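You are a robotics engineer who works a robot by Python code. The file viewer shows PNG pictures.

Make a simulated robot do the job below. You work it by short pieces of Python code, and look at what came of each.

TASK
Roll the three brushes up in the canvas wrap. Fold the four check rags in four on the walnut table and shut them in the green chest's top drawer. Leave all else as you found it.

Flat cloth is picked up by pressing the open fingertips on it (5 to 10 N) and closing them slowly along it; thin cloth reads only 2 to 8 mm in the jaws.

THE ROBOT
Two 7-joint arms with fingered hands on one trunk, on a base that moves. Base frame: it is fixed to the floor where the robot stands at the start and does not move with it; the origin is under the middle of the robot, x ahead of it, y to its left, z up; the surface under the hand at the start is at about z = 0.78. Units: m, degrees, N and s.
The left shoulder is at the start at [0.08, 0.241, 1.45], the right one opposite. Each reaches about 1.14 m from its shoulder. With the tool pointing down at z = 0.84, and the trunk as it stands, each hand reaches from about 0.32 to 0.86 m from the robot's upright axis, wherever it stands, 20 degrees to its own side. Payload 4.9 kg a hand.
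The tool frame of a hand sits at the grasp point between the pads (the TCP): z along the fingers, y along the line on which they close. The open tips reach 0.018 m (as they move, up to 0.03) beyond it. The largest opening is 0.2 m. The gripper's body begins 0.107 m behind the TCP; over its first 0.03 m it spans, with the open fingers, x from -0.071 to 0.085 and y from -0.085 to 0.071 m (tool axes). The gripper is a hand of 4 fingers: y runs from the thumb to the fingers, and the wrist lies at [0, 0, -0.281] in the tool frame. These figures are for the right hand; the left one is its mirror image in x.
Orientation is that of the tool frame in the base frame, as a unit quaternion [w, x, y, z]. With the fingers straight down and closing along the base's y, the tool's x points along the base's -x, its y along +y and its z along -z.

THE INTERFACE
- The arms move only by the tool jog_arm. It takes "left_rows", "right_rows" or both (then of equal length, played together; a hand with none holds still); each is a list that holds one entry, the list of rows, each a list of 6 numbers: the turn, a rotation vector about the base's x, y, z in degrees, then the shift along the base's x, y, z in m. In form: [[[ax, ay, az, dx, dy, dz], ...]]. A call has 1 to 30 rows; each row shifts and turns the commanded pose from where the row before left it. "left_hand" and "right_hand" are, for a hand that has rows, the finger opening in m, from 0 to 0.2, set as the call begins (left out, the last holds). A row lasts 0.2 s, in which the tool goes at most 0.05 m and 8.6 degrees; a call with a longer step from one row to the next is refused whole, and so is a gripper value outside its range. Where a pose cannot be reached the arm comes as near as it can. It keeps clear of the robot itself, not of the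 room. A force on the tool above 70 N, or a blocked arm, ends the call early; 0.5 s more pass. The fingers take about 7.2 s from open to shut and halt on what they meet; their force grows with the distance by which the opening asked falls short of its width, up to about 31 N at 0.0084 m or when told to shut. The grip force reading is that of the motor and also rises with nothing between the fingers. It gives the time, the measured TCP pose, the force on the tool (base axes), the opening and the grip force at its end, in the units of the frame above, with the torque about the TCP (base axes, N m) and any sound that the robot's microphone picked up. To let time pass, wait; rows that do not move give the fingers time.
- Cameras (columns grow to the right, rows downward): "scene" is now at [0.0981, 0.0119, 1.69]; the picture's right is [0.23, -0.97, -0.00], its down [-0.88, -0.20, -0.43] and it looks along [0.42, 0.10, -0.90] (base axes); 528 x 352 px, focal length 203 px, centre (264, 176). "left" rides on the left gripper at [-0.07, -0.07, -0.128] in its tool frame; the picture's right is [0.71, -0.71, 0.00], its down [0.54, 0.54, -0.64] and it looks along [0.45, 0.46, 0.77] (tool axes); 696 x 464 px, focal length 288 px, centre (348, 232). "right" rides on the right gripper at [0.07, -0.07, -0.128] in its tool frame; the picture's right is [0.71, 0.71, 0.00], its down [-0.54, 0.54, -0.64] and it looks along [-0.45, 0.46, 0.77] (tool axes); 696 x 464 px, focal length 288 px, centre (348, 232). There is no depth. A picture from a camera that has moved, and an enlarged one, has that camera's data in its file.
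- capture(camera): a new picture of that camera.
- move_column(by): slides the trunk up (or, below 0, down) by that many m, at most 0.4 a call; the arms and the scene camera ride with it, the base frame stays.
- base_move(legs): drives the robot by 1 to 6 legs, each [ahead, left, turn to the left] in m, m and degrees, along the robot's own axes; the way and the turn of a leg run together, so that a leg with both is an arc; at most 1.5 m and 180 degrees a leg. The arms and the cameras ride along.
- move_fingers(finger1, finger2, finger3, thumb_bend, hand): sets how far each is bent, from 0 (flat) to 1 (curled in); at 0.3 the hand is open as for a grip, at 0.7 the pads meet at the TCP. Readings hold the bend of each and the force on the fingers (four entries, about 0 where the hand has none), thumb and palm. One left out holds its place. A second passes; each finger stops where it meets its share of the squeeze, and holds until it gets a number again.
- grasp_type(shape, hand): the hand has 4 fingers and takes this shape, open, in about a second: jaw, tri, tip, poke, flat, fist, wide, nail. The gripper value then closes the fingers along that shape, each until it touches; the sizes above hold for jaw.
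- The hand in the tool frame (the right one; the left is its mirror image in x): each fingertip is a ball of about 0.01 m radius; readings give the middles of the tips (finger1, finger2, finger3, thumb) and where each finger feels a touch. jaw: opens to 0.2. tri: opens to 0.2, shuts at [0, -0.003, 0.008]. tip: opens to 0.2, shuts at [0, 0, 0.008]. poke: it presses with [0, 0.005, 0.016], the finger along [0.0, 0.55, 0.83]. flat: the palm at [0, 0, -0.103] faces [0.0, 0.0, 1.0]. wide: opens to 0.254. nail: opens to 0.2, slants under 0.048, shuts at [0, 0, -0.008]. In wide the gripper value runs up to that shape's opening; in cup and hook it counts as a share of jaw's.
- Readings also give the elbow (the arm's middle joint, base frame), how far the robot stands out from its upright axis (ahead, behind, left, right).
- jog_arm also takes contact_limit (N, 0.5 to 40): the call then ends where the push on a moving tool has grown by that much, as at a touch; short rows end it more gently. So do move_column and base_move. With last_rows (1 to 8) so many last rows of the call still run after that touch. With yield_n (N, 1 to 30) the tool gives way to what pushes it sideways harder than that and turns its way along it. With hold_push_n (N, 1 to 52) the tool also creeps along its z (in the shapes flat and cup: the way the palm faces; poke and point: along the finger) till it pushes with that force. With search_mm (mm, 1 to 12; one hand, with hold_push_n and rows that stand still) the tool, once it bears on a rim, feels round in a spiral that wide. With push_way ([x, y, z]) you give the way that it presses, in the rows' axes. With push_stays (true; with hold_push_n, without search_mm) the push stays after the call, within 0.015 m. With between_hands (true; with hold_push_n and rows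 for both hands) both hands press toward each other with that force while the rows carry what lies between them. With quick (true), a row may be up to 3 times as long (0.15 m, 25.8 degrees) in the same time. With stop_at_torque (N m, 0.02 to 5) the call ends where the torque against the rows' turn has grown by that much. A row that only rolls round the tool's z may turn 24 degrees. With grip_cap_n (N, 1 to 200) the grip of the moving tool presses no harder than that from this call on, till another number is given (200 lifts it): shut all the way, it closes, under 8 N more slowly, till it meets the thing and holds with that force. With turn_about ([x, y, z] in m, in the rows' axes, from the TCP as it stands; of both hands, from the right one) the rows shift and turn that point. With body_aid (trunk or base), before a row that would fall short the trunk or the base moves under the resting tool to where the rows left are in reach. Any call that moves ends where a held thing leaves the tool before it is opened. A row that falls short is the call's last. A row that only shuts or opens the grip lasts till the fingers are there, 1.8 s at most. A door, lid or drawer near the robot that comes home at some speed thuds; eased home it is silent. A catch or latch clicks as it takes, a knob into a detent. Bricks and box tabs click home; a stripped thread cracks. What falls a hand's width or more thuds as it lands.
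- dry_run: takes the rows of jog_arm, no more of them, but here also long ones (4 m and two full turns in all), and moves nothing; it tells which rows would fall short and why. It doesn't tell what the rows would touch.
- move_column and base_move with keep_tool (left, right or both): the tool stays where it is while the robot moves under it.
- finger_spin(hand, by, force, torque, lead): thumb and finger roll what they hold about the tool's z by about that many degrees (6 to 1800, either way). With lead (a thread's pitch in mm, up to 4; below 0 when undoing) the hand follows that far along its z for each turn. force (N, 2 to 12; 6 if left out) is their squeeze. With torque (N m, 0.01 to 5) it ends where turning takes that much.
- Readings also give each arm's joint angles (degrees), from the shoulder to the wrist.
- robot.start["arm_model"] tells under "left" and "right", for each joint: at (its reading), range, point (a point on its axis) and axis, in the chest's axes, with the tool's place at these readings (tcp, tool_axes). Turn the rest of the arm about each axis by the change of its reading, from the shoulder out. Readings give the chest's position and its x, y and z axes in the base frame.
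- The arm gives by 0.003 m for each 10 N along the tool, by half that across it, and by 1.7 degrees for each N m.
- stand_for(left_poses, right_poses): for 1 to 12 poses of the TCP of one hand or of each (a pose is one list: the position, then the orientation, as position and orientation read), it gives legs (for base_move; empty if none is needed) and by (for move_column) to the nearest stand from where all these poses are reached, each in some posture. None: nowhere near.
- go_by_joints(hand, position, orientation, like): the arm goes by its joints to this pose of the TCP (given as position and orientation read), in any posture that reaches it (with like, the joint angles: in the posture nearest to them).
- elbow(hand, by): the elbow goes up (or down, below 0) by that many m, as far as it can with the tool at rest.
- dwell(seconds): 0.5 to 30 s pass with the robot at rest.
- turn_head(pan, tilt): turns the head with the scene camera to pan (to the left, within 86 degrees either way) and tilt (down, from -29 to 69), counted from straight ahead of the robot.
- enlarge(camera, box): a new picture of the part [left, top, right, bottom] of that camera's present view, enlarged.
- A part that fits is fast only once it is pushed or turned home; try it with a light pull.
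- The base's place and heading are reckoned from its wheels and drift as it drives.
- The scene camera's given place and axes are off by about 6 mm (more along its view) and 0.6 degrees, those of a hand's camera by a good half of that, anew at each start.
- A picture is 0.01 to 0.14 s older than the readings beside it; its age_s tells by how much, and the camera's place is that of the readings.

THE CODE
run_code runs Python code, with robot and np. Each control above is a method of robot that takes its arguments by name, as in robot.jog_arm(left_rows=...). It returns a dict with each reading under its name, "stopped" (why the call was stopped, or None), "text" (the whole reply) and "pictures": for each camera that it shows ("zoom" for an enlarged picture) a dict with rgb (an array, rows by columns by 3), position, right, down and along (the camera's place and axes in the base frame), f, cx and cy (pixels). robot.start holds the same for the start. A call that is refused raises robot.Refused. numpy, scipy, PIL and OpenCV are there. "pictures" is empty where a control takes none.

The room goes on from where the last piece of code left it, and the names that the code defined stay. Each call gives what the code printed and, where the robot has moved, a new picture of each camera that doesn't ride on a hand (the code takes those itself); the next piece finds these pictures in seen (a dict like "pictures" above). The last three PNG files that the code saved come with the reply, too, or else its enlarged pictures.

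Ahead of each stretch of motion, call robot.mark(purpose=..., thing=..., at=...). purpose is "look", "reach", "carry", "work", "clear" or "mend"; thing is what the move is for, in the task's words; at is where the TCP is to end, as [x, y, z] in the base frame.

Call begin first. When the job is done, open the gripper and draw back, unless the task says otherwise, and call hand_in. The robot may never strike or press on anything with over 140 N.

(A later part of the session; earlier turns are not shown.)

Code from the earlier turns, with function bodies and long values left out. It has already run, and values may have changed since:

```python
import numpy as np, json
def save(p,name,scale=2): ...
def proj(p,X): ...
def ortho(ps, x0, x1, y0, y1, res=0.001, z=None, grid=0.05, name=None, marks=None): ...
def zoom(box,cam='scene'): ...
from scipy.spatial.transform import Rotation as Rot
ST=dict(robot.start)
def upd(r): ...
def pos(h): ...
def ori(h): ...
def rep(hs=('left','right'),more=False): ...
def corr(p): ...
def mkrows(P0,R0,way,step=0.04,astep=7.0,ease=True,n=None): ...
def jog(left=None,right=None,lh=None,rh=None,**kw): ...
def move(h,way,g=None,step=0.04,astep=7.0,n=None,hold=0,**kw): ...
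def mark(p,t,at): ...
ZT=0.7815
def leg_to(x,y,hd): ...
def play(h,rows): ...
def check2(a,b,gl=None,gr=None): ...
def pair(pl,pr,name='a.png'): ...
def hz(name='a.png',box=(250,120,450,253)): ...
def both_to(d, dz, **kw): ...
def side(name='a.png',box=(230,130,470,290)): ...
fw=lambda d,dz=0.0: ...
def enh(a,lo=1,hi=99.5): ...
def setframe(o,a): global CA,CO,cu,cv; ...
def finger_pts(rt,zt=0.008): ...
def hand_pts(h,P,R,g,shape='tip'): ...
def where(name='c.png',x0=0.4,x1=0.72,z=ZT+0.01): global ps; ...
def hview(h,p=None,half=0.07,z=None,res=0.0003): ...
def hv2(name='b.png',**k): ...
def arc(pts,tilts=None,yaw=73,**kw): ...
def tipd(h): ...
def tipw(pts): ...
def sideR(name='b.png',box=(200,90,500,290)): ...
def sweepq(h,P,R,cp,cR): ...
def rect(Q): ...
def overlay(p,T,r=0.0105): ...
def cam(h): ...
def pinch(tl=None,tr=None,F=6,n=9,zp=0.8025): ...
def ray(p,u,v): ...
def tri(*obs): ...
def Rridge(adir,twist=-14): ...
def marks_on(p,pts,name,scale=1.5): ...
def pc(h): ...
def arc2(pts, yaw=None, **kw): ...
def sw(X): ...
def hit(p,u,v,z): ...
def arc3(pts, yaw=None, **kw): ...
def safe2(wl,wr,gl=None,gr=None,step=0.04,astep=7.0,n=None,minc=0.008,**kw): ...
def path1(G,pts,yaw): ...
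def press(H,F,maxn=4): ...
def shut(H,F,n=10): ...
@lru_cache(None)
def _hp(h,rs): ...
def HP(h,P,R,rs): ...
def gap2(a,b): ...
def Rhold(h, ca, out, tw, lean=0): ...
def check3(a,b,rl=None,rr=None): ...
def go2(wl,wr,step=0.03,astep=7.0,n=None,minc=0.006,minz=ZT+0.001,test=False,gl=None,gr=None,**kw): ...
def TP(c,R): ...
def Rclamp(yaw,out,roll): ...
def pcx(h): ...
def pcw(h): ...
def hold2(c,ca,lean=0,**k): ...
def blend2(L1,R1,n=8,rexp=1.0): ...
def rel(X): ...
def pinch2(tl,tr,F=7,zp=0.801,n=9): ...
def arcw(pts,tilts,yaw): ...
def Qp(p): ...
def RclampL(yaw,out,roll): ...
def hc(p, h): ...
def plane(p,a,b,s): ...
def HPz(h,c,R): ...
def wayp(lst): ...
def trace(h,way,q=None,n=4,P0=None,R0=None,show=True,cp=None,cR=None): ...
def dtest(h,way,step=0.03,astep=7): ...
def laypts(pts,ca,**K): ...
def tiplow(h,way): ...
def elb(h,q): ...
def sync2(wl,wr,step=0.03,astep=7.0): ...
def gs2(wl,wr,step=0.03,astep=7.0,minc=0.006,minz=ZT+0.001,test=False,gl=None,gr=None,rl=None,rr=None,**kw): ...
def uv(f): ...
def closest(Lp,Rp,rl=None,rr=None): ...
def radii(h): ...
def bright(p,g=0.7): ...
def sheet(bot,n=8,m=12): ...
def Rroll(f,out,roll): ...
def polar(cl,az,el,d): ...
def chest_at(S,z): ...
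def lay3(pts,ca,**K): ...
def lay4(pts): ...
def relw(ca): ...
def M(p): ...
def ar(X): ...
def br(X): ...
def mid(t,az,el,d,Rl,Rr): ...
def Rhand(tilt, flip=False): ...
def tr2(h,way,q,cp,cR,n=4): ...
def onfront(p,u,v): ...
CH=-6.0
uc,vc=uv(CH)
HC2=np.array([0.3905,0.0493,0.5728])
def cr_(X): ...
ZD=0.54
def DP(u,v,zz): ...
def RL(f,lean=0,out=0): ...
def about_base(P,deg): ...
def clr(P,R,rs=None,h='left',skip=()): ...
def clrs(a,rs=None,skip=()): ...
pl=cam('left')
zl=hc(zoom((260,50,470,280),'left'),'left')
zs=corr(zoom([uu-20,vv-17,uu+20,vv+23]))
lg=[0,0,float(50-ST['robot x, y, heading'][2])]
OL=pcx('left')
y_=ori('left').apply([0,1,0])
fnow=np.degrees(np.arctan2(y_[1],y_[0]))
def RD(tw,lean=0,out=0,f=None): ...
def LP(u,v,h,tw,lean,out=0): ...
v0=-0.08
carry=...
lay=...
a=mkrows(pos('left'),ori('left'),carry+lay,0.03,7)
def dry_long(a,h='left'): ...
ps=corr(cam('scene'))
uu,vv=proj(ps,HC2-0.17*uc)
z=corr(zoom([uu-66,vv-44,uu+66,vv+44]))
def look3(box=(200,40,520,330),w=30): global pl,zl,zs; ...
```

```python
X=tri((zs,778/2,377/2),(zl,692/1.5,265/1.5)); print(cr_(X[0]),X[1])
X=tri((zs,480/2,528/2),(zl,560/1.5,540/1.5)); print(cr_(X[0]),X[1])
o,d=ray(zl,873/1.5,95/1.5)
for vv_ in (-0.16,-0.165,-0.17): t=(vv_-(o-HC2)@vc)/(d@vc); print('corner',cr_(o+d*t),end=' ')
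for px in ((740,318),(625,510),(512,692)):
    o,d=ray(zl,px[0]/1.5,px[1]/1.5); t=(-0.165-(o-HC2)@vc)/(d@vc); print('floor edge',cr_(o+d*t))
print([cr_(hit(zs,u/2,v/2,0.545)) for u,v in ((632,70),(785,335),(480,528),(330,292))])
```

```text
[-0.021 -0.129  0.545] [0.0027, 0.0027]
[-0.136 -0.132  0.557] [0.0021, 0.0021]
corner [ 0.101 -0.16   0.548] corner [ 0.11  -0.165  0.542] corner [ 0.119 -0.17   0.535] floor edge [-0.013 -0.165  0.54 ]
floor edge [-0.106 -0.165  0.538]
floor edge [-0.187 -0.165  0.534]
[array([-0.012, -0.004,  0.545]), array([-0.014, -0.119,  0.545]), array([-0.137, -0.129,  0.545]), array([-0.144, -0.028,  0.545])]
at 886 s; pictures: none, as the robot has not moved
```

```python
ZD=0.538
away=[LP(-0.146,v0,0.05,0,-42),LP(-0.168,v0,0.068,0,-40),LP(-0.175,v0,0.13,0,-32)]
a=mkrows(pos('left'),ori('left'),away,0.02,6); print(clrs(a,(0.146,0.028,0.146,0.028)),dry_long(a))
mark('clear','yellow check rag',away[-1][0])
upd(robot.move_fingers(hand='left',finger2=0.63,thumb_bend=0.63))
jog(left=a); rep('left')
pl=cam('left'); save(bright(pl,0.7),'a.png',1.5)
def orthoD(ps,name,zz=None,res=0.0006,u0=-0.35,u1=0.06,v0=-0.2,v1=0.2):
    q=[]
    for p in (ps if isinstance(ps,list) else [ps]):
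        p=dict(p); Rm=np.array([uc,vc,[0,0,1]]); o=np.array([HC2[0],HC2[1],0])
        p['position']=Rm@(np.array(p['position'])-o)
        for k in ('right','down','along'): p[k]=Rm@np.array(p[k])
        q.append(p)
    ortho(q,u0,u1,v0,v1,res=res,z=ZD+0.008 if zz is None else zz,name=name)
uu,vv=proj(corr(cam('scene')),DP(-0.1,-0.05,ZD)); zs=corr(zoom([uu-42,vv-28,uu+42,vv+28])); orthoD(bright(zs,0.7),'b.png')
```

```text
[(0.012, 'floor'), (0.013, 'floor'), (0.025, 'rwall'), (0.035, 'rwall'), (0.048, 'rwall'), (0.06, 'rwall'), (0.071, 'rwall'), (0.077, 'rwall')] every row is in reach
t 889.3 stopped None base [0.0559, -0.471, 49.8] chest z 1.3637
  left [0.2056, -0.012, 0.6734] z [ 0.53 -0.06 -0.84] y [-0.84  0.09 -0.54] F [2.2, -2.7, -1.1] gap 0.1283 grip 0.1 ff [0.0, 0.0, 0.0, 0.0, 0.0, 0.1] q [72.5, 66.9, -145.5, 114.5, 20.7, -27.5, -152.6]
at 889 s; pictures: scene, a.png, b.png
```

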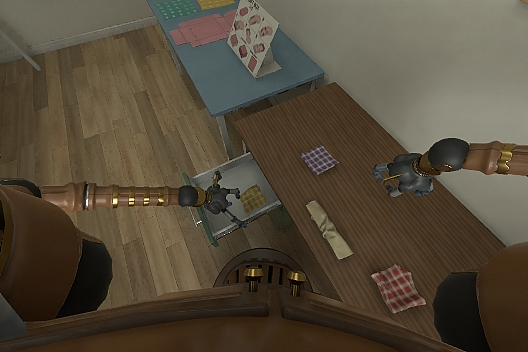

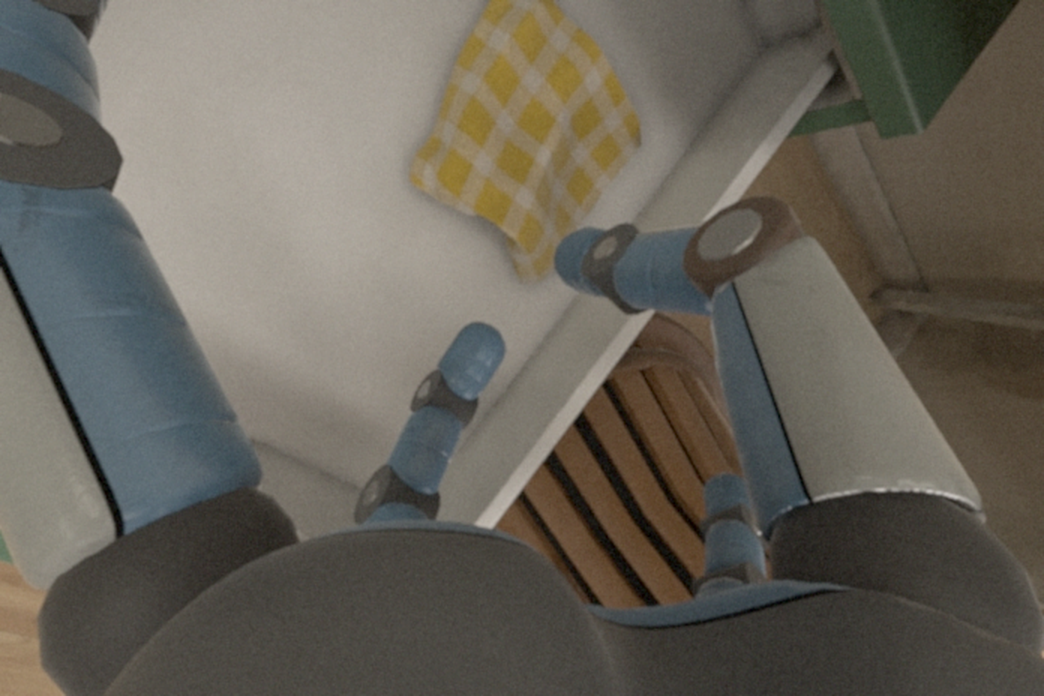

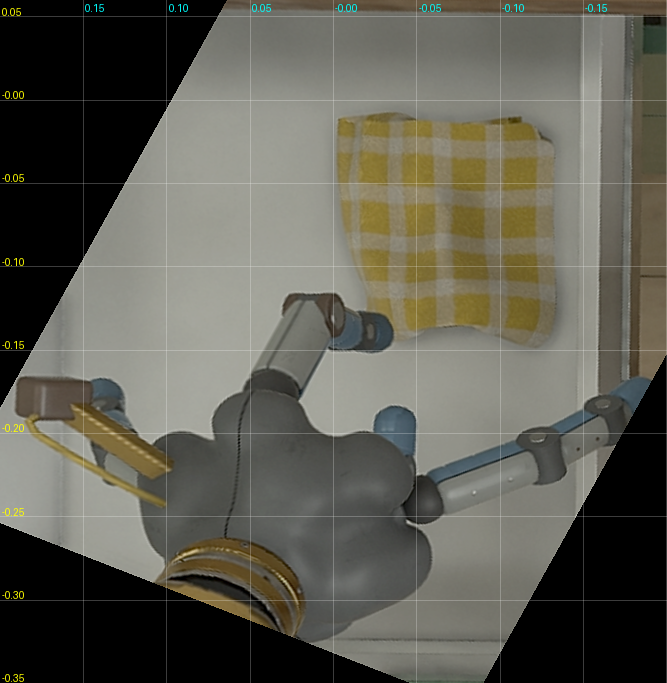

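```python
f=-2
way=[(DP(-0.15,-0.085,0.82),RD(0,-18)),(DP(-0.03,-0.105,0.89),RD(0,-6)),(np.array([0.52,-0.10,0.885]),RD(0,0,f=f)),(np.array([0.578,-0.104,0.865]),RD(0,0,f=f))]
a=mkrows(pos('left'),ori('left'),way,0.04,7); c=clrs(a,(0.146,0.034,0.146,0.034)); print(min(c),dry_long(a))
mark('reach','purple check rag',[0.58,-0.104,0.8])
if min(c)[0]>0.02 and dry_long(a).startswith('every'): jog(left=a,lh=0.047)
rep('left')
pl=cam('left'); ortho([bright(pl,0.8)],0.50,0.76,-0.24,0.02,res=0.0004,z=ZT+0.008,name='a.png'); save(bright(pl,0.8),'b.png',1.5)
uu,vv=proj(corr(cam('scene')),DP(-0.1,-0.05,ZD)); zs=corr(zoom([uu-42,vv-28,uu+42,vv+28])); orthoD(bright(zs,0.7),'c.png')
```

```text
(0.066, 'table') every row is in reach
t 893.5 stopped None base [0.0559, -0.471, 49.8] chest z 1.3641
  left [0.5785, -0.1039, 0.8652] z [-0.01 -0.   -1.  ] y [-1.    0.03  0.01] F [2.0, -1.1, 0.6] gap 0.0465 grip 0.0 ff [0.1, 0.1, 0.0, 0.1, 0.0, 0.0] q [2.8, 80.6, -106.8, 82.7, 82.5, -72.4, -149.3]
at 894 s; pictures: scene, a.png, b.png, c.png
```

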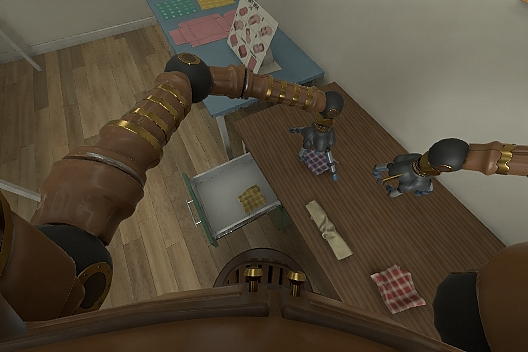

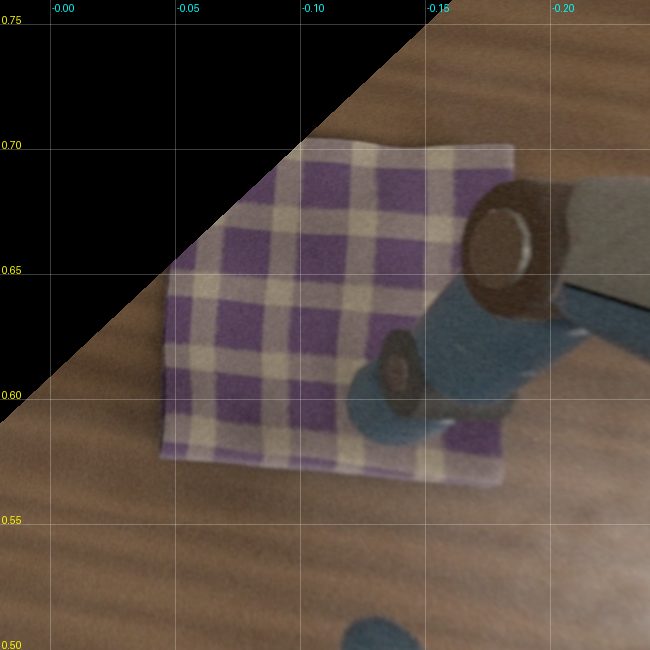

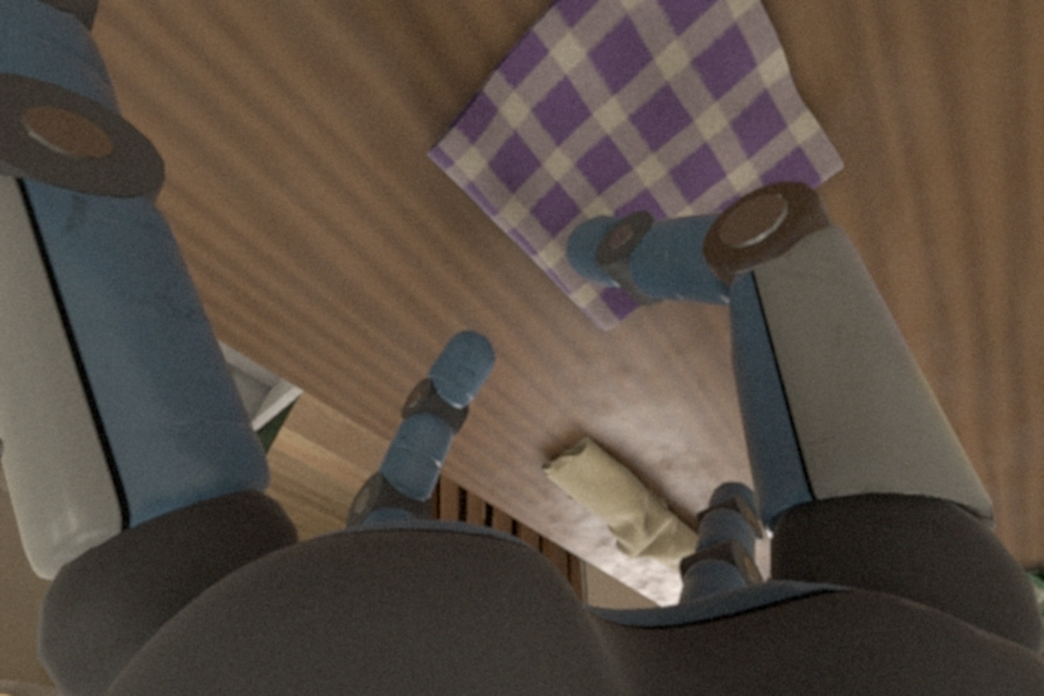

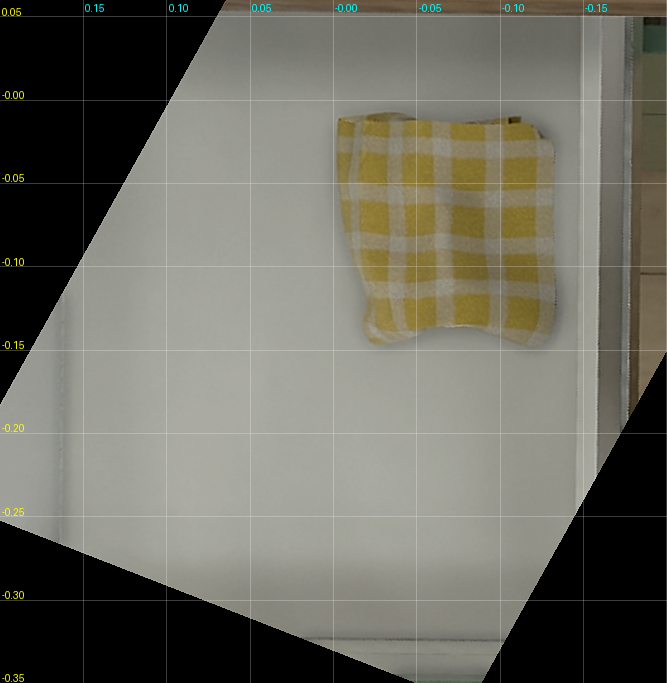

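```python
def pickfold(E,f,tw,name,off=0.011):
    global zl
    C=np.array(E)+off*uv(f)[0][:2]; R=RD(tw,0,f=f)
    mark('reach',name,[*C,0.8])
    move('left',[(np.array([*C,0.835]),R),(np.array([*C,0.8008]),R)],step=0.012)
    press(['left'],7); zl0=hc(zoom((220,60,480,300),'left'),'left')
    shut(['left'],7,9); rep('left')
    zl=hc(zoom((220,60,480,300),'left'),'left'); pair(bright(zl0,0.7),bright(zl,0.7),'a.png')
    uu,vv=proj(corr(cam('scene')),[*C,ZT]); zs=corr(zoom([uu-27,vv-18,uu+27,vv+18])); save(bright(zs,0.7),'b.png',2)
f=-3; pickfold([0.574,-0.109],f,0,'purple check rag')
```

```text
pressed [('left', 0.8004, 6.7)] 0
shut [('left', 0.8009, 7.1, 0.0179, 30.9)]
t 900.3 stopped None base [0.0559, -0.471, 49.8] chest z 1.3631
  left [0.5852, -0.1087, 0.8009] z [ 0.01 -0.   -1.  ] y [-1.    0.05 -0.01] F [3.2, 0.4, 7.1] gap 0.004 grip 30.9 ff [0.1, 0.0, 0.1, 0.0, 0.1, 0.0] q [0.3, 75.9, -109.0, 76.9, 79.4, -68.3, -151.7]
at 900 s; pictures: scene, a.png, b.png
```

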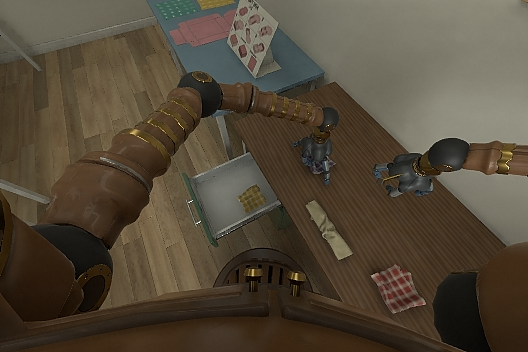

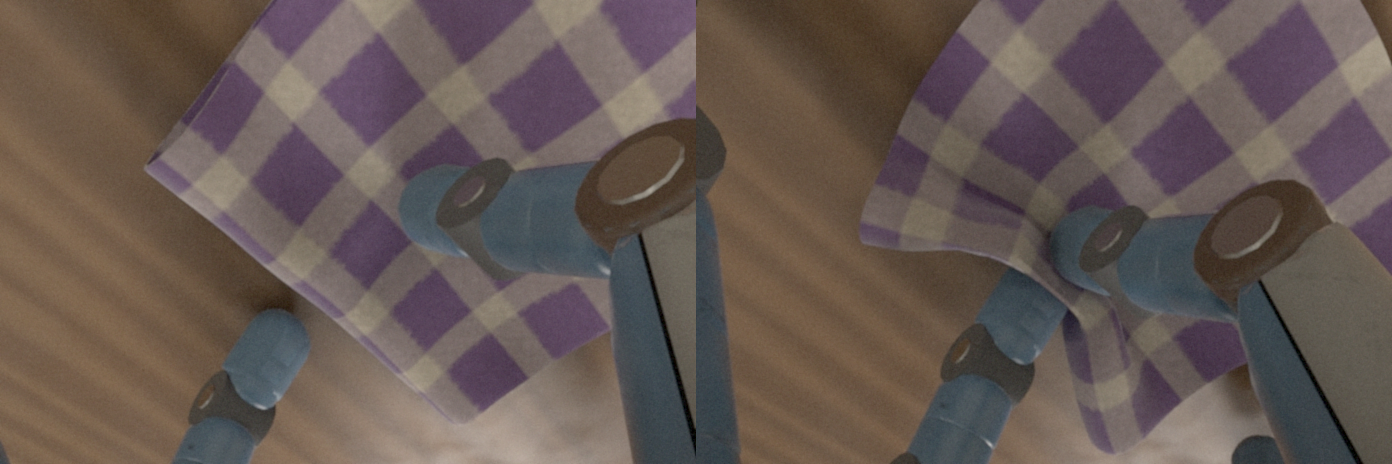

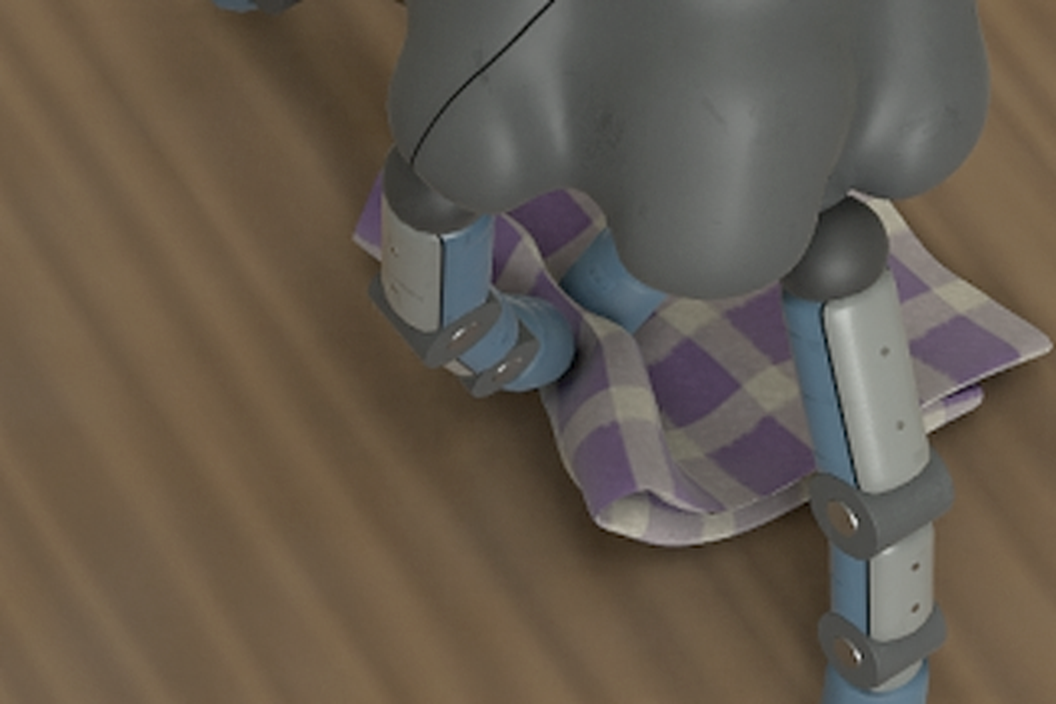

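```python
def liftfold(f,tw,name,at):
    global zl,zs,OL
    uf,vf=uv(f); P0=pos('left').copy(); R=RD(tw,0,f=f)
    mark('carry',name,at)
    move('left',[(P0+0.008*uf+[0,0,0.04],R),(P0+0.028*uf+[0,0,0.10],R),(P0+0.03*uf+[0,0,0.16],R)],step=0.02)
    upd(robot.move_fingers(hand='left',finger1=0.0,finger2=0.76,thumb_bend=0.76,finger3=0.0))
    rep('left'); print(tipd('left')); OL=pcx('left'); A0=pcw('left')
    uu,vv=proj(corr(cam('scene')),A0-[0,0,0.06]); zl=hc(zoom((240,50,500,300),'left'),'left'); zs=corr(zoom([uu-20,vv-19,uu+20,vv+19]))
    MK={'A':A0,'-10':A0-[0,0,0.1],'n':A0-[0,0,0.1]-0.05*uf,'r':A0-[0,0,0.1]-0.05*vf,'l':A0-[0,0,0.1]+0.05*vf}
    marks_on(bright(zl,0.7),MK,'a.png',1.6); marks_on(bright(zs,0.7),MK,'b.png',2)
liftfold(f,0,'purple check rag',DP(-0.125,0.08,0.585))
```

```text
t 904.2 stopped None base [0.0559, -0.471, 49.8] chest z 1.362
  left [0.6147, -0.1106, 0.9589] z [-0.01 -0.   -1.  ] y [-1.    0.06  0.01] F [2.4, -2.4, -1.5] gap 0.119 grip 0.0 ff [0.0, 0.0, 0.0, 0.0, 0.1, 0.0] q [-0.1, 86.3, -100.9, 80.2, 88.4, -79.0, -152.4]
0.0206
at 904 s; pictures: scene, a.png, b.png
```

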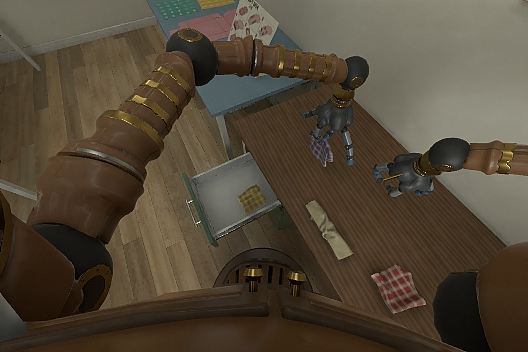

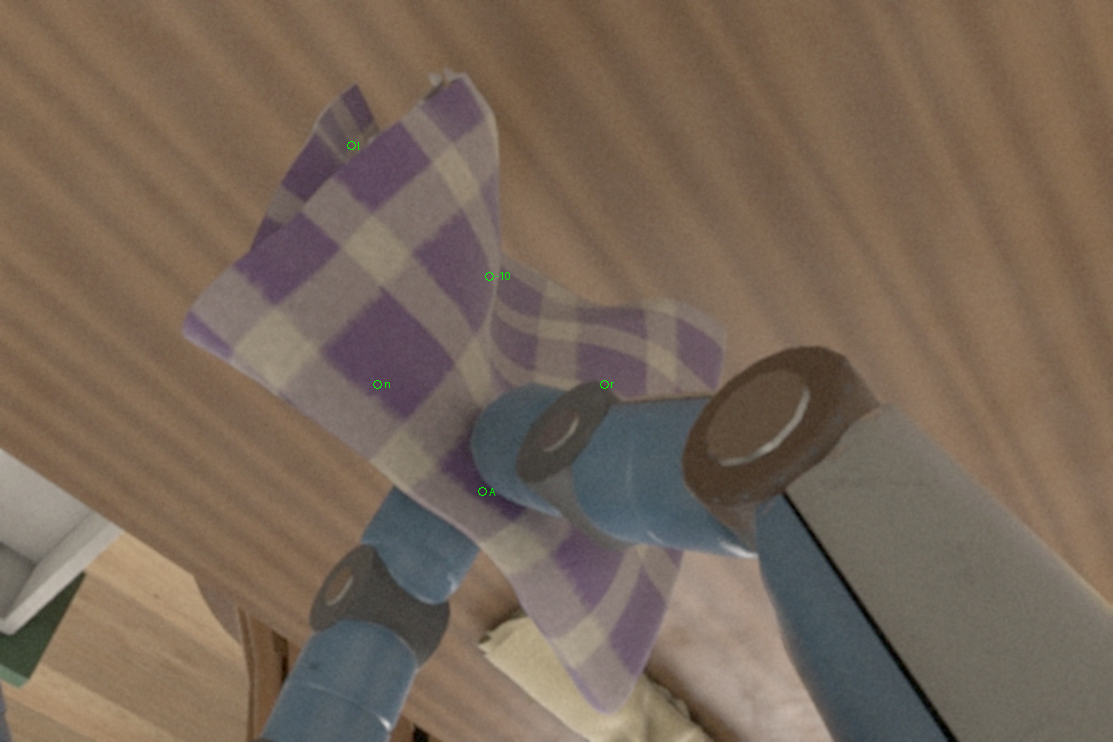

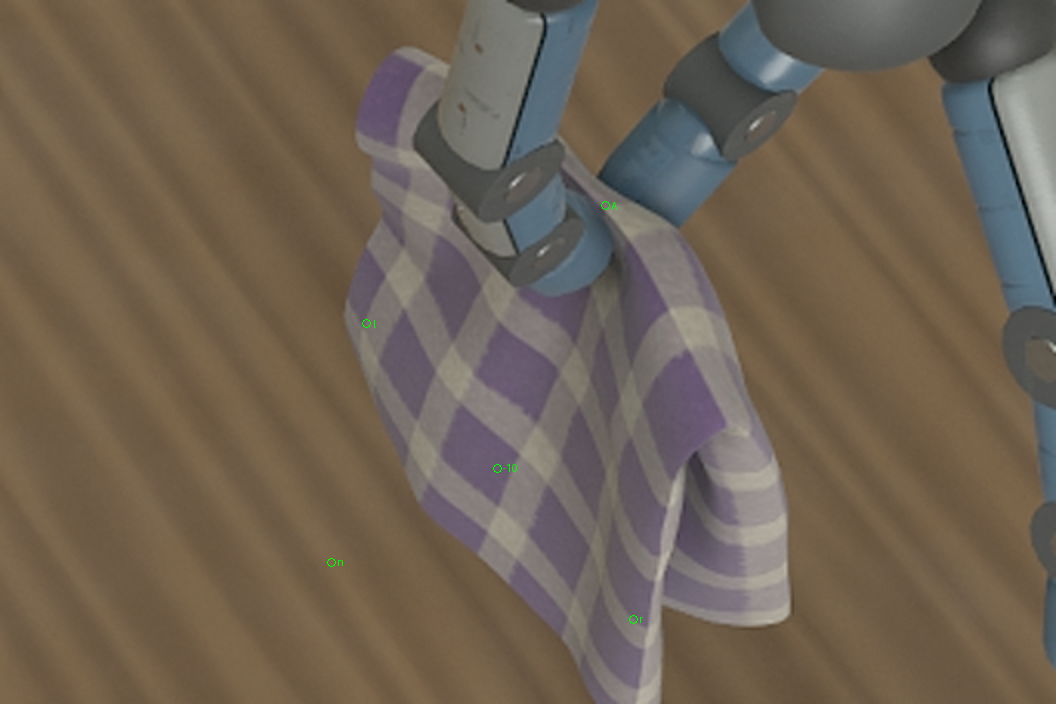

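```python
def paths(v0,tw,du=0.0,ln=(-30,-38,-39,-39,-40,-41,-42),out=0):
    c=[LP(-0.10+du,v0,0.24,tw,ln[0],out),LP(-0.055+du,v0,0.167,tw,ln[1],out)]
    l=[LP(-0.032+du,v0,0.136,tw,ln[2],out),LP(-0.04+du,v0,0.111,tw,ln[3],out),LP(-0.065+du,v0,0.087,tw,ln[4],out),LP(-0.095+du,v0,0.065,tw,ln[5],out),LP(-0.125+du,v0,0.047,tw,ln[6],out)]
    aw=[LP(-0.146+du,v0,0.052,tw,ln[6],out),LP(-0.168+du,v0,0.07,tw,ln[6]+2,out),LP(-0.175+du,v0,0.13,tw,ln[6]+10,out)]
    return c,l,aw
v0=0.078
for out in (0,-6):
    c,lay,away=paths(v0,0,out=out)
    carry=[LP(0.08,-0.08,0.42,0,0),LP(-0.06,0.0,0.41,0,-6),LP(-0.13,0.06,0.34,0,-16)]+c
    a=mkrows(pos('left'),ori('left'),carry+lay+away,0.03,7); print(out,len(a),min(clrs(a)),dry_long(a)); trace('left',carry+lay+away,n=6)
```

```text
0 33 (-0.004, 'lwall') every row is in reach
left [ 0.466 -0.04   0.965] [  20.8   88.8 -103.9  104.6   85.2  -76.9 -151.3] 0.0 0.0
left [0.334 0.054 0.955] [  44.7   89.8 -107.5  119.3   78.8  -69.2 -159.3] 0.0 0.0
left [0.27  0.121 0.886] [  59.5   86.6 -116.6  118.7   70.8  -52.7 -171.5] 0.0 0.0
left [0.299 0.136 0.786] [  57.5   82.  -129.7  107.8   61.7  -26.1 -171.5] 0.0 0.0
left [0.343 0.132 0.713] [  53.8   72.9 -133.    96.    56.1  -13.9 -171.5] 0.0 0.0
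left [0.366 0.129 0.682] [  50.1   69.7 -133.4   90.    55.8  -10.9 -171.2] 0.0 0.0
left [0.358 0.13  0.657] [  49.1   68.5 -135.5   86.8   55.6   -7.9 -171.2] 0.0 0.0
left [0.333 0.133 0.633] [  50.    67.6 -139.    84.3   54.6   -2.9 -171.2] 0.0 0.0
left [0.303 0.136 0.611] [  51.3   66.9 -142.7   81.8   53.6    2.4 -171.1] 0.0 0.0
left [0.273 0.139 0.593] [  52.5   66.3 -146.1   79.5   52.7    7.4 -171. ] 0.0 0.0
left [0.252 0.141 0.598] [  55.5   67.  -146.5   81.1   45.7    7.3 -165.9] 0.0 0.0
left [0.23  0.144 0.616] [  58.2   69.8 -146.5   85.8   38.1    4.1 -159.1] 0.0 0.0
left [0.224 0.144 0.676] [  55.9   79.6 -145.6   97.8   42.    -7.3 -155.5] 0.0 0.0
-6 33 (-0.002, 'lwall') every row is in reach
left [ 0.466 -0.04   0.965] [  20.8   88.8 -103.9  104.6   85.2  -76.9 -151.3] 0.0 0.0
left [0.334 0.054 0.955] [  44.7   89.8 -107.5  119.3   78.8  -69.2 -159.3] 0.0 0.0
left [0.27  0.121 0.886] [  59.5   86.6 -116.6  118.7   70.8  -52.7 -171.5] 0.0 0.0
left [0.299 0.136 0.786] [  65.5   71.3 -123.   111.5   47.6  -39.3 -170. ] 0.0 0.0
left [0.343 0.131 0.713] [  63.2   62.5 -125.6   99.6   42.   -26.6 -171.5] 0.0 0.0
left [0.366 0.129 0.682] [  59.7   59.3 -125.4   93.6   40.9  -23.4 -171.2] 0.0 0.0
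left [0.358 0.13  0.657] [  59.2   58.4 -127.2   90.5   40.3  -20.4 -171.3] 0.0 0.0
left [0.333 0.132 0.633] [  60.8   58.1 -130.5   88.    39.4  -15.2 -171.4] 0.0 0.0
left [0.303 0.135 0.611] [  62.7   58.2 -134.2   85.6   38.6   -9.7 -171.3] 0.0 0.0
left [0.273 0.138 0.593] [  64.4   58.4 -137.5   83.2   37.9   -4.5 -171.2] 0.0 0.0
left [0.252 0.141 0.598] [  66.4   59.9 -139.1   84.9   37.5   -3.5 -171. ] 0.0 0.0
left [0.23  0.143 0.616] [  68.6   63.  -139.9   89.5   37.6   -6.5 -170.8] 0.0 0.0
left [0.224 0.144 0.676] [  68.1   70.1 -136.8  101.3   39.4  -21.2 -167.6] 0.0 0.0
at 906 s; pictures: scene
```

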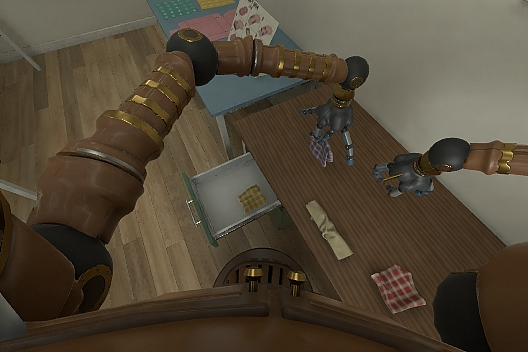

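```python
r=robot.capture(camera='left'); print([k for k in r.keys()][:12]); 
if 'left_fingertips' in r: upd(r)
print(radii('left'),ST['left_bend'],ST['left_fingertips'])
c,lay,away=paths(v0,0)
a=mkrows(pos('left'),ori('left'),carry[:3]+c+lay+away,0.03,7); print(clrs(a,(0.146,0.015,0.146,0.01))[-16:])
```

```text
['stopped', 'text', 'taken', 'pictures']
(0.134, 0.014, 0.146, 0.006) [0.12, 0.68, 0.07, 0.69] [[-0.1336, -0.0001, -0.0023], [-0.0015, 0.0143, 0.0084], [0.1393, -0.0004, -0.01], [-0.0003, -0.006, 0.005]]
[(0.097, 'table'), (0.078, 'table'), (0.061, 'table'), (0.045, 'table'), (0.032, 'table'), (0.021, 'table'), (0.014, 'table'), (0.037, 'table'), (0.043, 'lwall'), (0.03, 'lwall'), (0.018, 'lwall'), (0.017, 'lwall'), (0.03, 'lwall'), (0.049, 'lwall'), (0.067, 'lwall'), (0.077, 'lwall')]
at 906 s; pictures: none, as the robot has not moved
```

```python
c,lay,away=paths(v0,0,du=-0.002)
mark('carry','purple check rag',lay[-1][0])
move('left',carry[:3]+c,step=0.032,astep=7)
print(radii('left'),tipd('left'))
a=mkrows(pos('left'),ori('left'),lay,0.018,6); cc=clrs(a); print(cc)
if min(cc)[0]>0.008 and tipd('left')>0.016: jog(left=a)
rep('left'); print(tipd('left'),cr_(pcw('left')))
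look3(box=(180,20,540,330),w=33)
```

```text
(0.146, 0.014, 0.146, 0.006) 0.0206
[(0.03, 'table'), (0.024, 'table'), (0.018, 'table'), (0.027, 'table'), (0.04, 'table'), (0.05, 'lwall'), (0.043, 'lwall'), (0.035, 'lwall'), (0.028, 'lwall'), (0.022, 'lwall'), (0.016, 'lwall'), (0.014, 'lwall')]
t 914.1 stopped None base [0.0559, -0.471, 49.8] chest z 1.3627
  left [0.2703, 0.1397, 0.5924] z [ 0.66 -0.07 -0.75] y [-0.74  0.08 -0.66] F [1.6, -2.7, 1.3] gap 0.1398 grip 0.1 ff [0.1, 0.1, 0.0, 0.0, 0.1, 0.0] q [56.1, 64.4, -143.0, 80.0, 16.9, 4.7, -139.7]
0.0202 [-0.127  0.078  0.584]
at 914 s; pictures: scene, a.png, b.png
```

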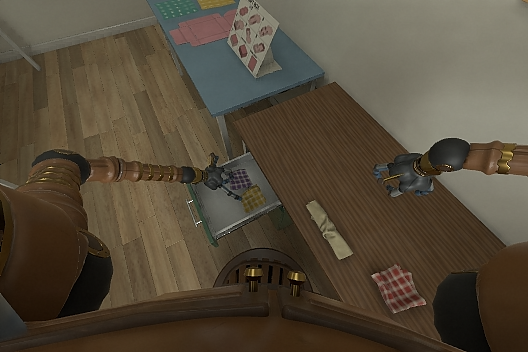

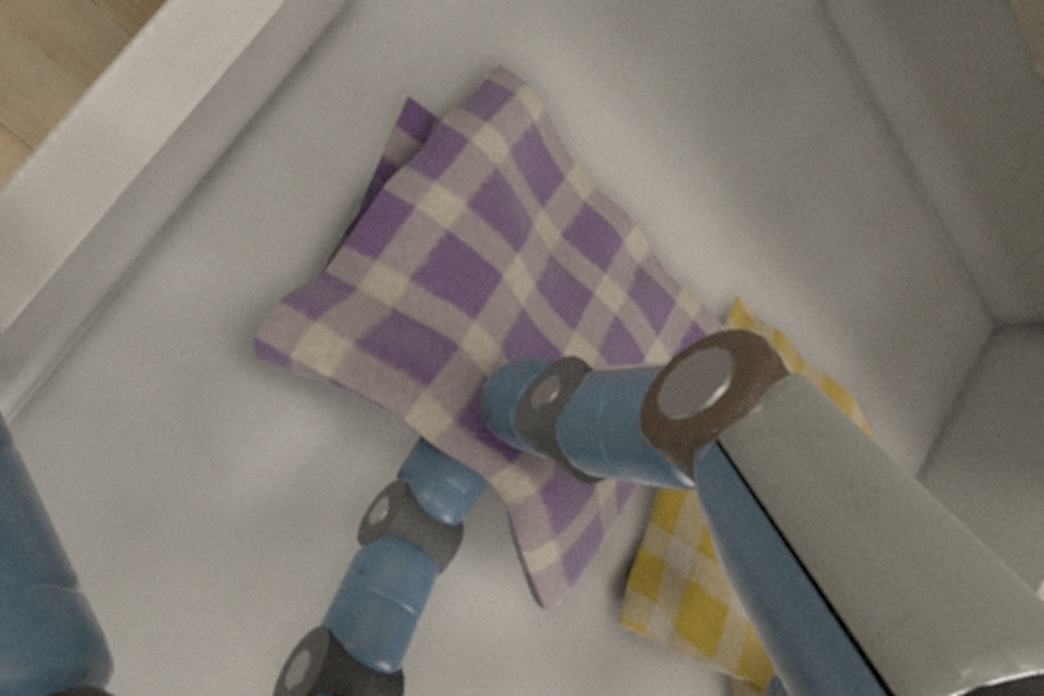

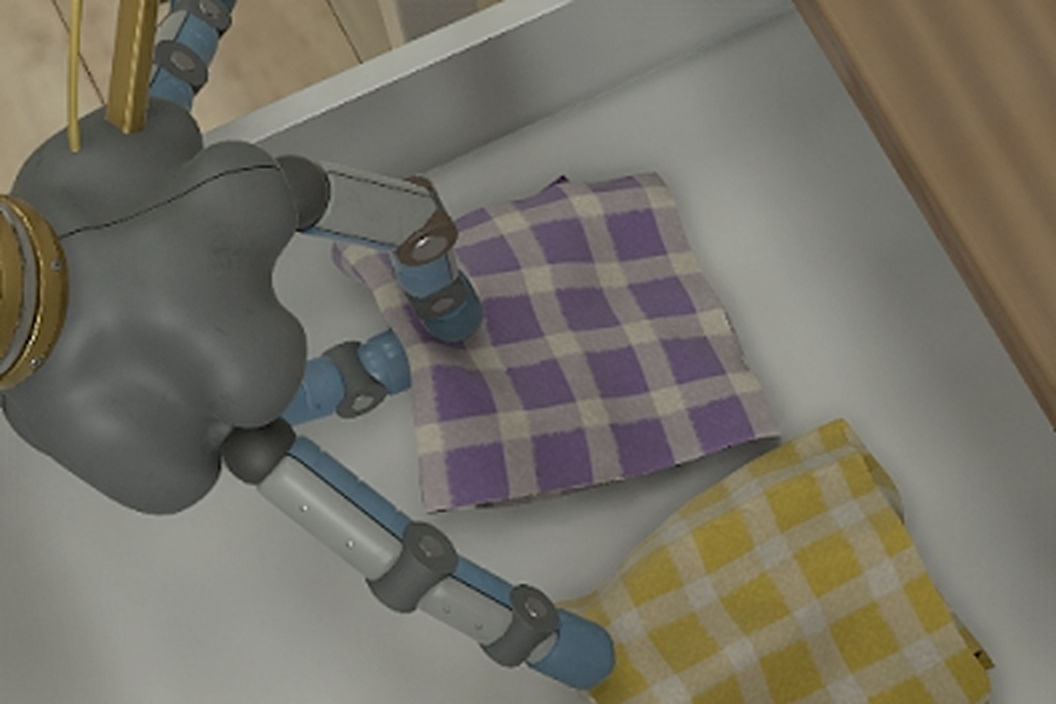

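```python
a=mkrows(pos('left'),ori('left'),away,0.02,6); print(min(clrs(a,(0.146,0.028,0.146,0.028))),dry_long(a))
mark('clear','purple check rag',away[-1][0])
upd(robot.move_fingers(hand='left',finger2=0.63,thumb_bend=0.63))
jog(left=a); rep('left')
pl=cam('left'); save(bright(pl,0.7),'a.png',1.5)
uu,vv=proj(corr(cam('scene')),DP(-0.1,0.0,ZD)); zs=corr(zoom([uu-48,vv-32,uu+48,vv+32])); orthoD(bright(zs,0.7),'b.png')
```

```text
(0.014, 'floor') every row is in reach
t 917.4 stopped None base [0.0559, -0.471, 49.8] chest z 1.3641
  left [0.2228, 0.1447, 0.6759] z [ 0.53 -0.05 -0.85] y [-0.84  0.09 -0.53] F [1.9, -0.8, -0.5] gap 0.1426 grip 0.0 ff [0.0, 0.0, 0.1, 0.0, 0.1, 0.0] q [55.7, 80.0, -146.5, 98.1, 31.2, -6.6, -144.6]
at 917 s; pictures: scene, a.png, b.png
```

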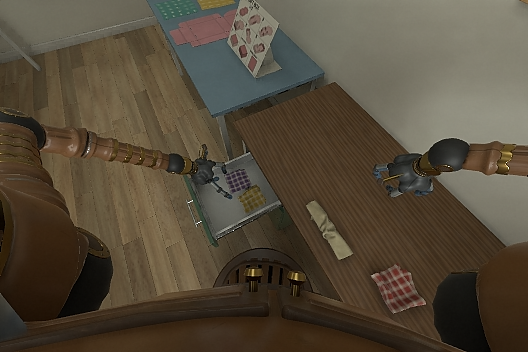

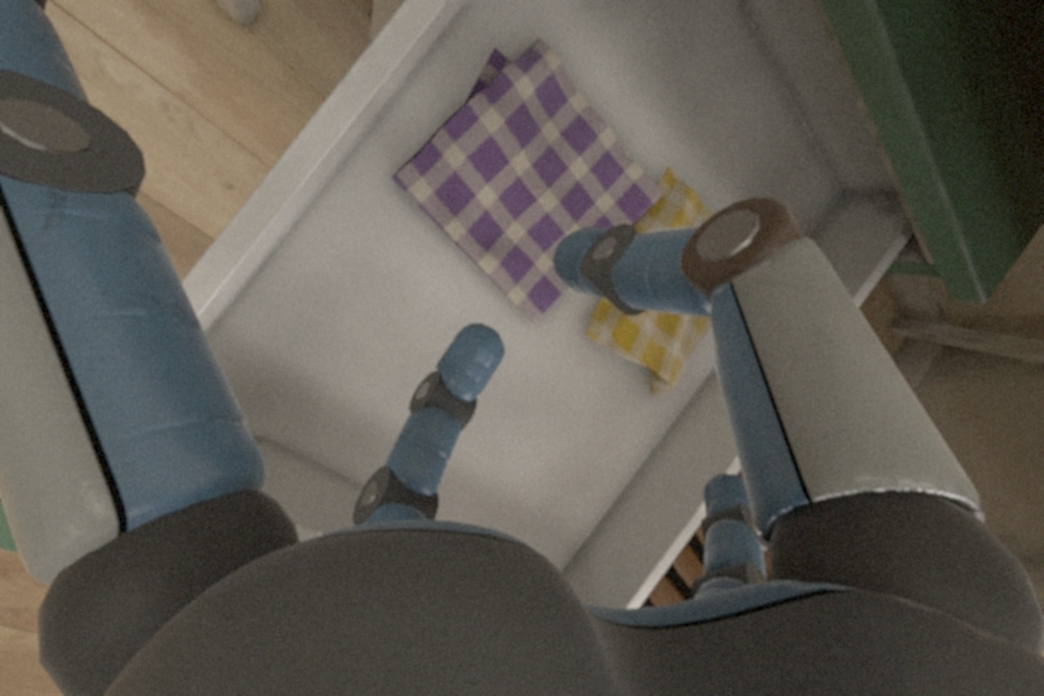

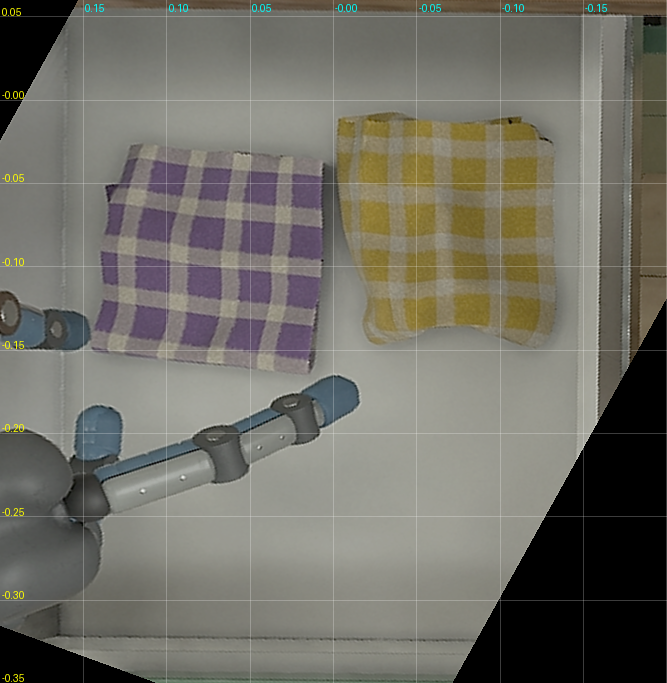

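```python
hd=8; dh=ST['robot x, y, heading'][2]-hd; f=-12
Pp=about_base([0.452,-0.645,0.875],dh); print(Pp)
way=[(DP(-0.15,0.05,0.82),RD(0,-18)),(DP(-0.04,-0.08,0.90),RD(0,-5,f=4)),(DP(0.08,-0.26,0.90),RD(0,0,f=20)),(Pp,RD(0,0,f=f+dh))]
a=mkrows(pos('left'),ori('left'),way,0.042,7); c=clrs(a,(0.146,0.034,0.146,0.034)); print(len(a),min(c),dry_long(a))
B=HP('right',pos('right'),ori('right'),radii('right')); gmin=min(gap2(HP('left',P,R,(0.146,0.034,0.146,0.034)),B) for P,R in play('left',a+[[0,0,0,0,0,-0.01]]*8)); print(gmin)
print(dry_long(a+[[0,0,0,0,0,-0.01]]*8))
mark('reach','red check rag',[0.458,-0.648,0.8])
if min(c)[0]>0.02 and gmin>0.03 and dry_long(a).startswith('every'):
    jog(left=a,lh=0.047); upd(robot.base_move(legs=[[0,0,-float(dh)]]))
rep()
pl=cam('left'); ortho([bright(pl,0.8)],0.38,0.64,-0.79,-0.53,res=0.0004,z=ZT+0.012,name='a.png'); save(bright(pl,0.8),'b.png',1.5)
uu,vv=proj(corr(cam('scene')),[0.49,-0.66,ZT]); zs=corr(zoom([uu-36,vv-24,uu+36,vv+24])); ortho(bright(zs,0.8),0.38,0.64,-0.79,-0.53,res=0.0004,z=ZT+0.012,name='c.png');
```

```text
[ 0.46715969 -0.33669931  0.875     ]
19 (0.076, 'table') every row is in reach
0.04738975422322629
every row is in reach
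t 924.4 stopped None base [0.0572, -0.4694, 8.6] chest z 1.3628
  left [0.4535, -0.6395, 0.8747] z [ 0.    0.01 -1.  ] y [-0.98  0.2  -0.  ] F [0.2, -1.8, 0.8] gap 0.0468 grip 0.0 ff [0.0, 0.0, 0.0, 0.0, 0.0, 0.0] q [-10.8, 88.5, -115.9, 106.7, 80.1, -66.0, -80.3]
  right [0.6069, -0.8447, 0.9196] z [ 0.25 -0.07 -0.97] y [ 0.93 -0.26  0.26] F [-0.4, -0.8, -1.5] gap 0.0406 grip 0.0 ff [0.0, 0.0, 0.1, 0.0, 0.1, 0.1] q [78.2, 104.5, -127.4, 133.4, 54.9, -52.0, 91.3]
at 924 s; pictures: scene, a.png, b.png, c.png
```

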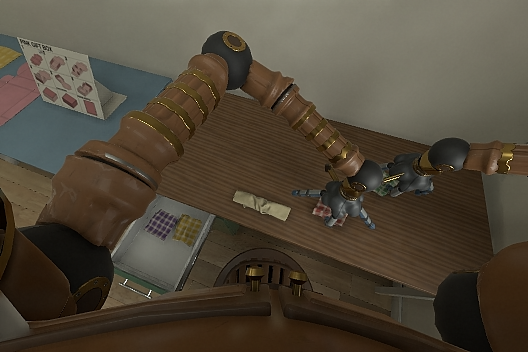

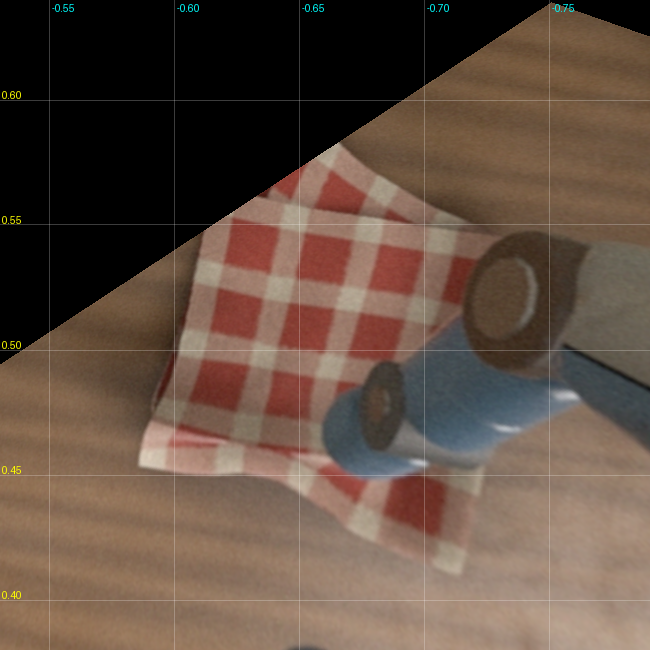

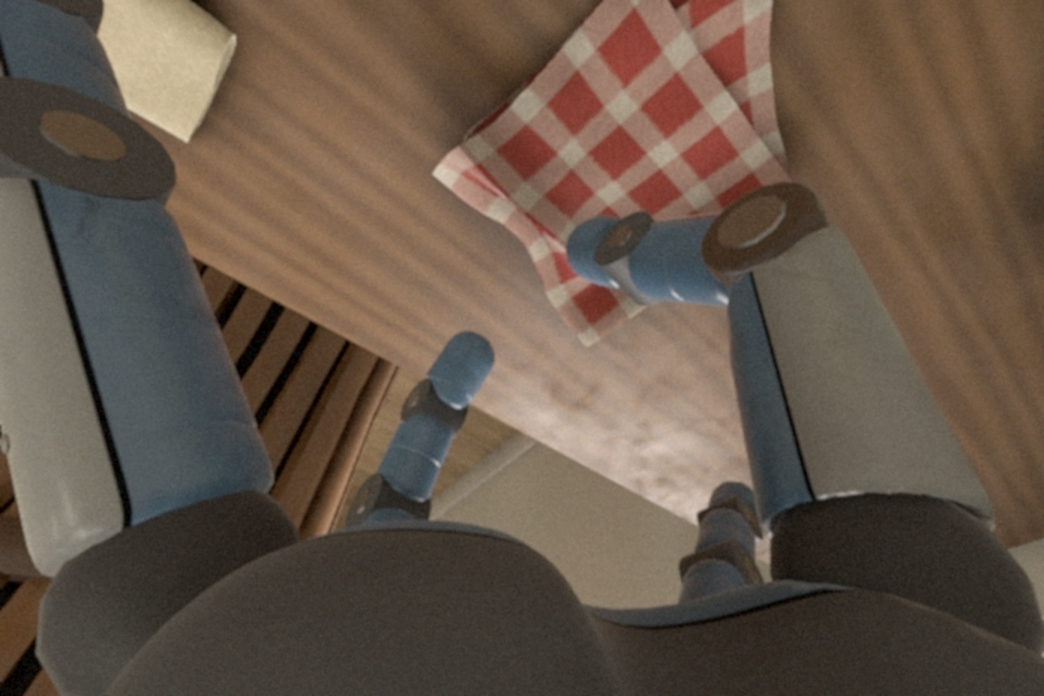

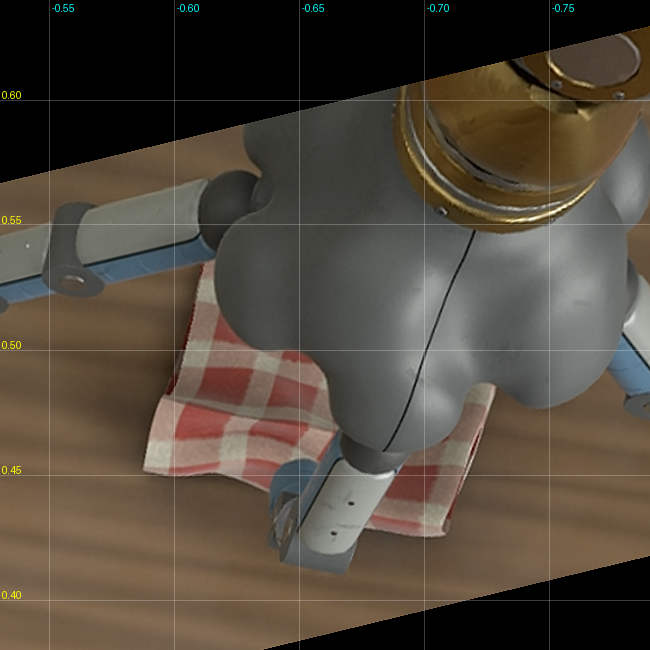

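```python
for zz in (ZT+0.005,ZT+0.02): print([hit(pl,u/1.5,v/1.5,zz).round(3) for u,v in ((235,38),(188,140))])
uu,vv=proj(corr(cam('scene')),[0.45,-0.45,ZT]); z2=corr(zoom([uu-36,vv-24,uu+36,vv+24]))
C=np.array([0.447,-0.648])+0.012*uv(-14)[0][:2]; T1=np.array([*C,0.8])+RD(0,0,f=-14).apply([-0.146,0,-0.013]); print(T1)
ortho(bright(z2,0.8),0.35,0.58,-0.60,-0.30,res=0.0004,z=ZT+0.015,name='c.png',marks=[T1]);
```

```text
[array([ 0.456, -0.494,  0.786]), array([ 0.402, -0.484,  0.786])]
[array([ 0.462, -0.501,  0.802]), array([ 0.412, -0.491,  0.802])]
[ 0.49396415 -0.50923989  0.813     ]
at 924 s; pictures: c.png
```

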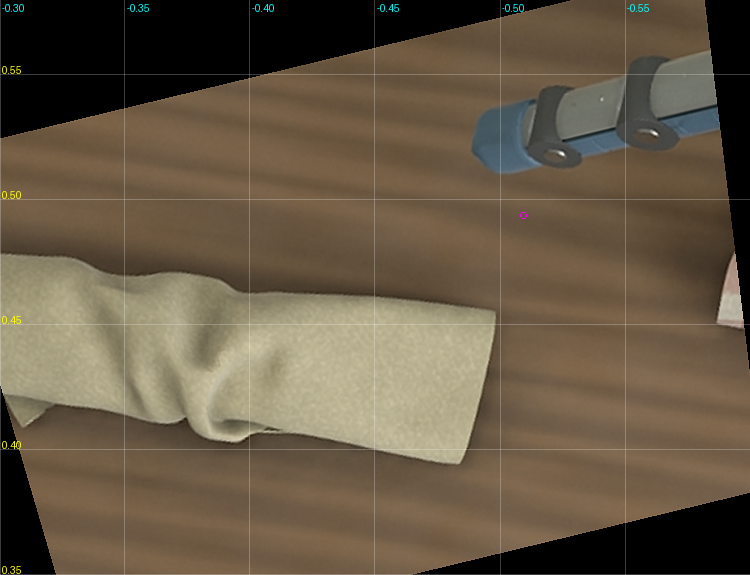

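```python
f=-14; pickfold([0.446,-0.648],f,0,'red check rag',off=0.013)
```

```text
pressed [('left', 0.8005, 5.9)] 0
shut [('left', 0.7991, 6.6, 0.0194, 31.5)]
t 932.0 stopped None base [0.0572, -0.4694, 8.6] chest z 1.3621
  left [0.4594, -0.6514, 0.7991] z [ 0.01 -0.   -1.  ] y [-0.97  0.24 -0.01] F [-0.3, -0.7, 6.6] gap 0.0074 grip 31.5 ff [0.0, 0.0, 0.0, 0.0, 0.0, 0.0] q [-13.6, 82.2, -119.6, 99.0, 75.6, -62.4, -84.2]
at 932 s; pictures: scene, a.png, b.png
```

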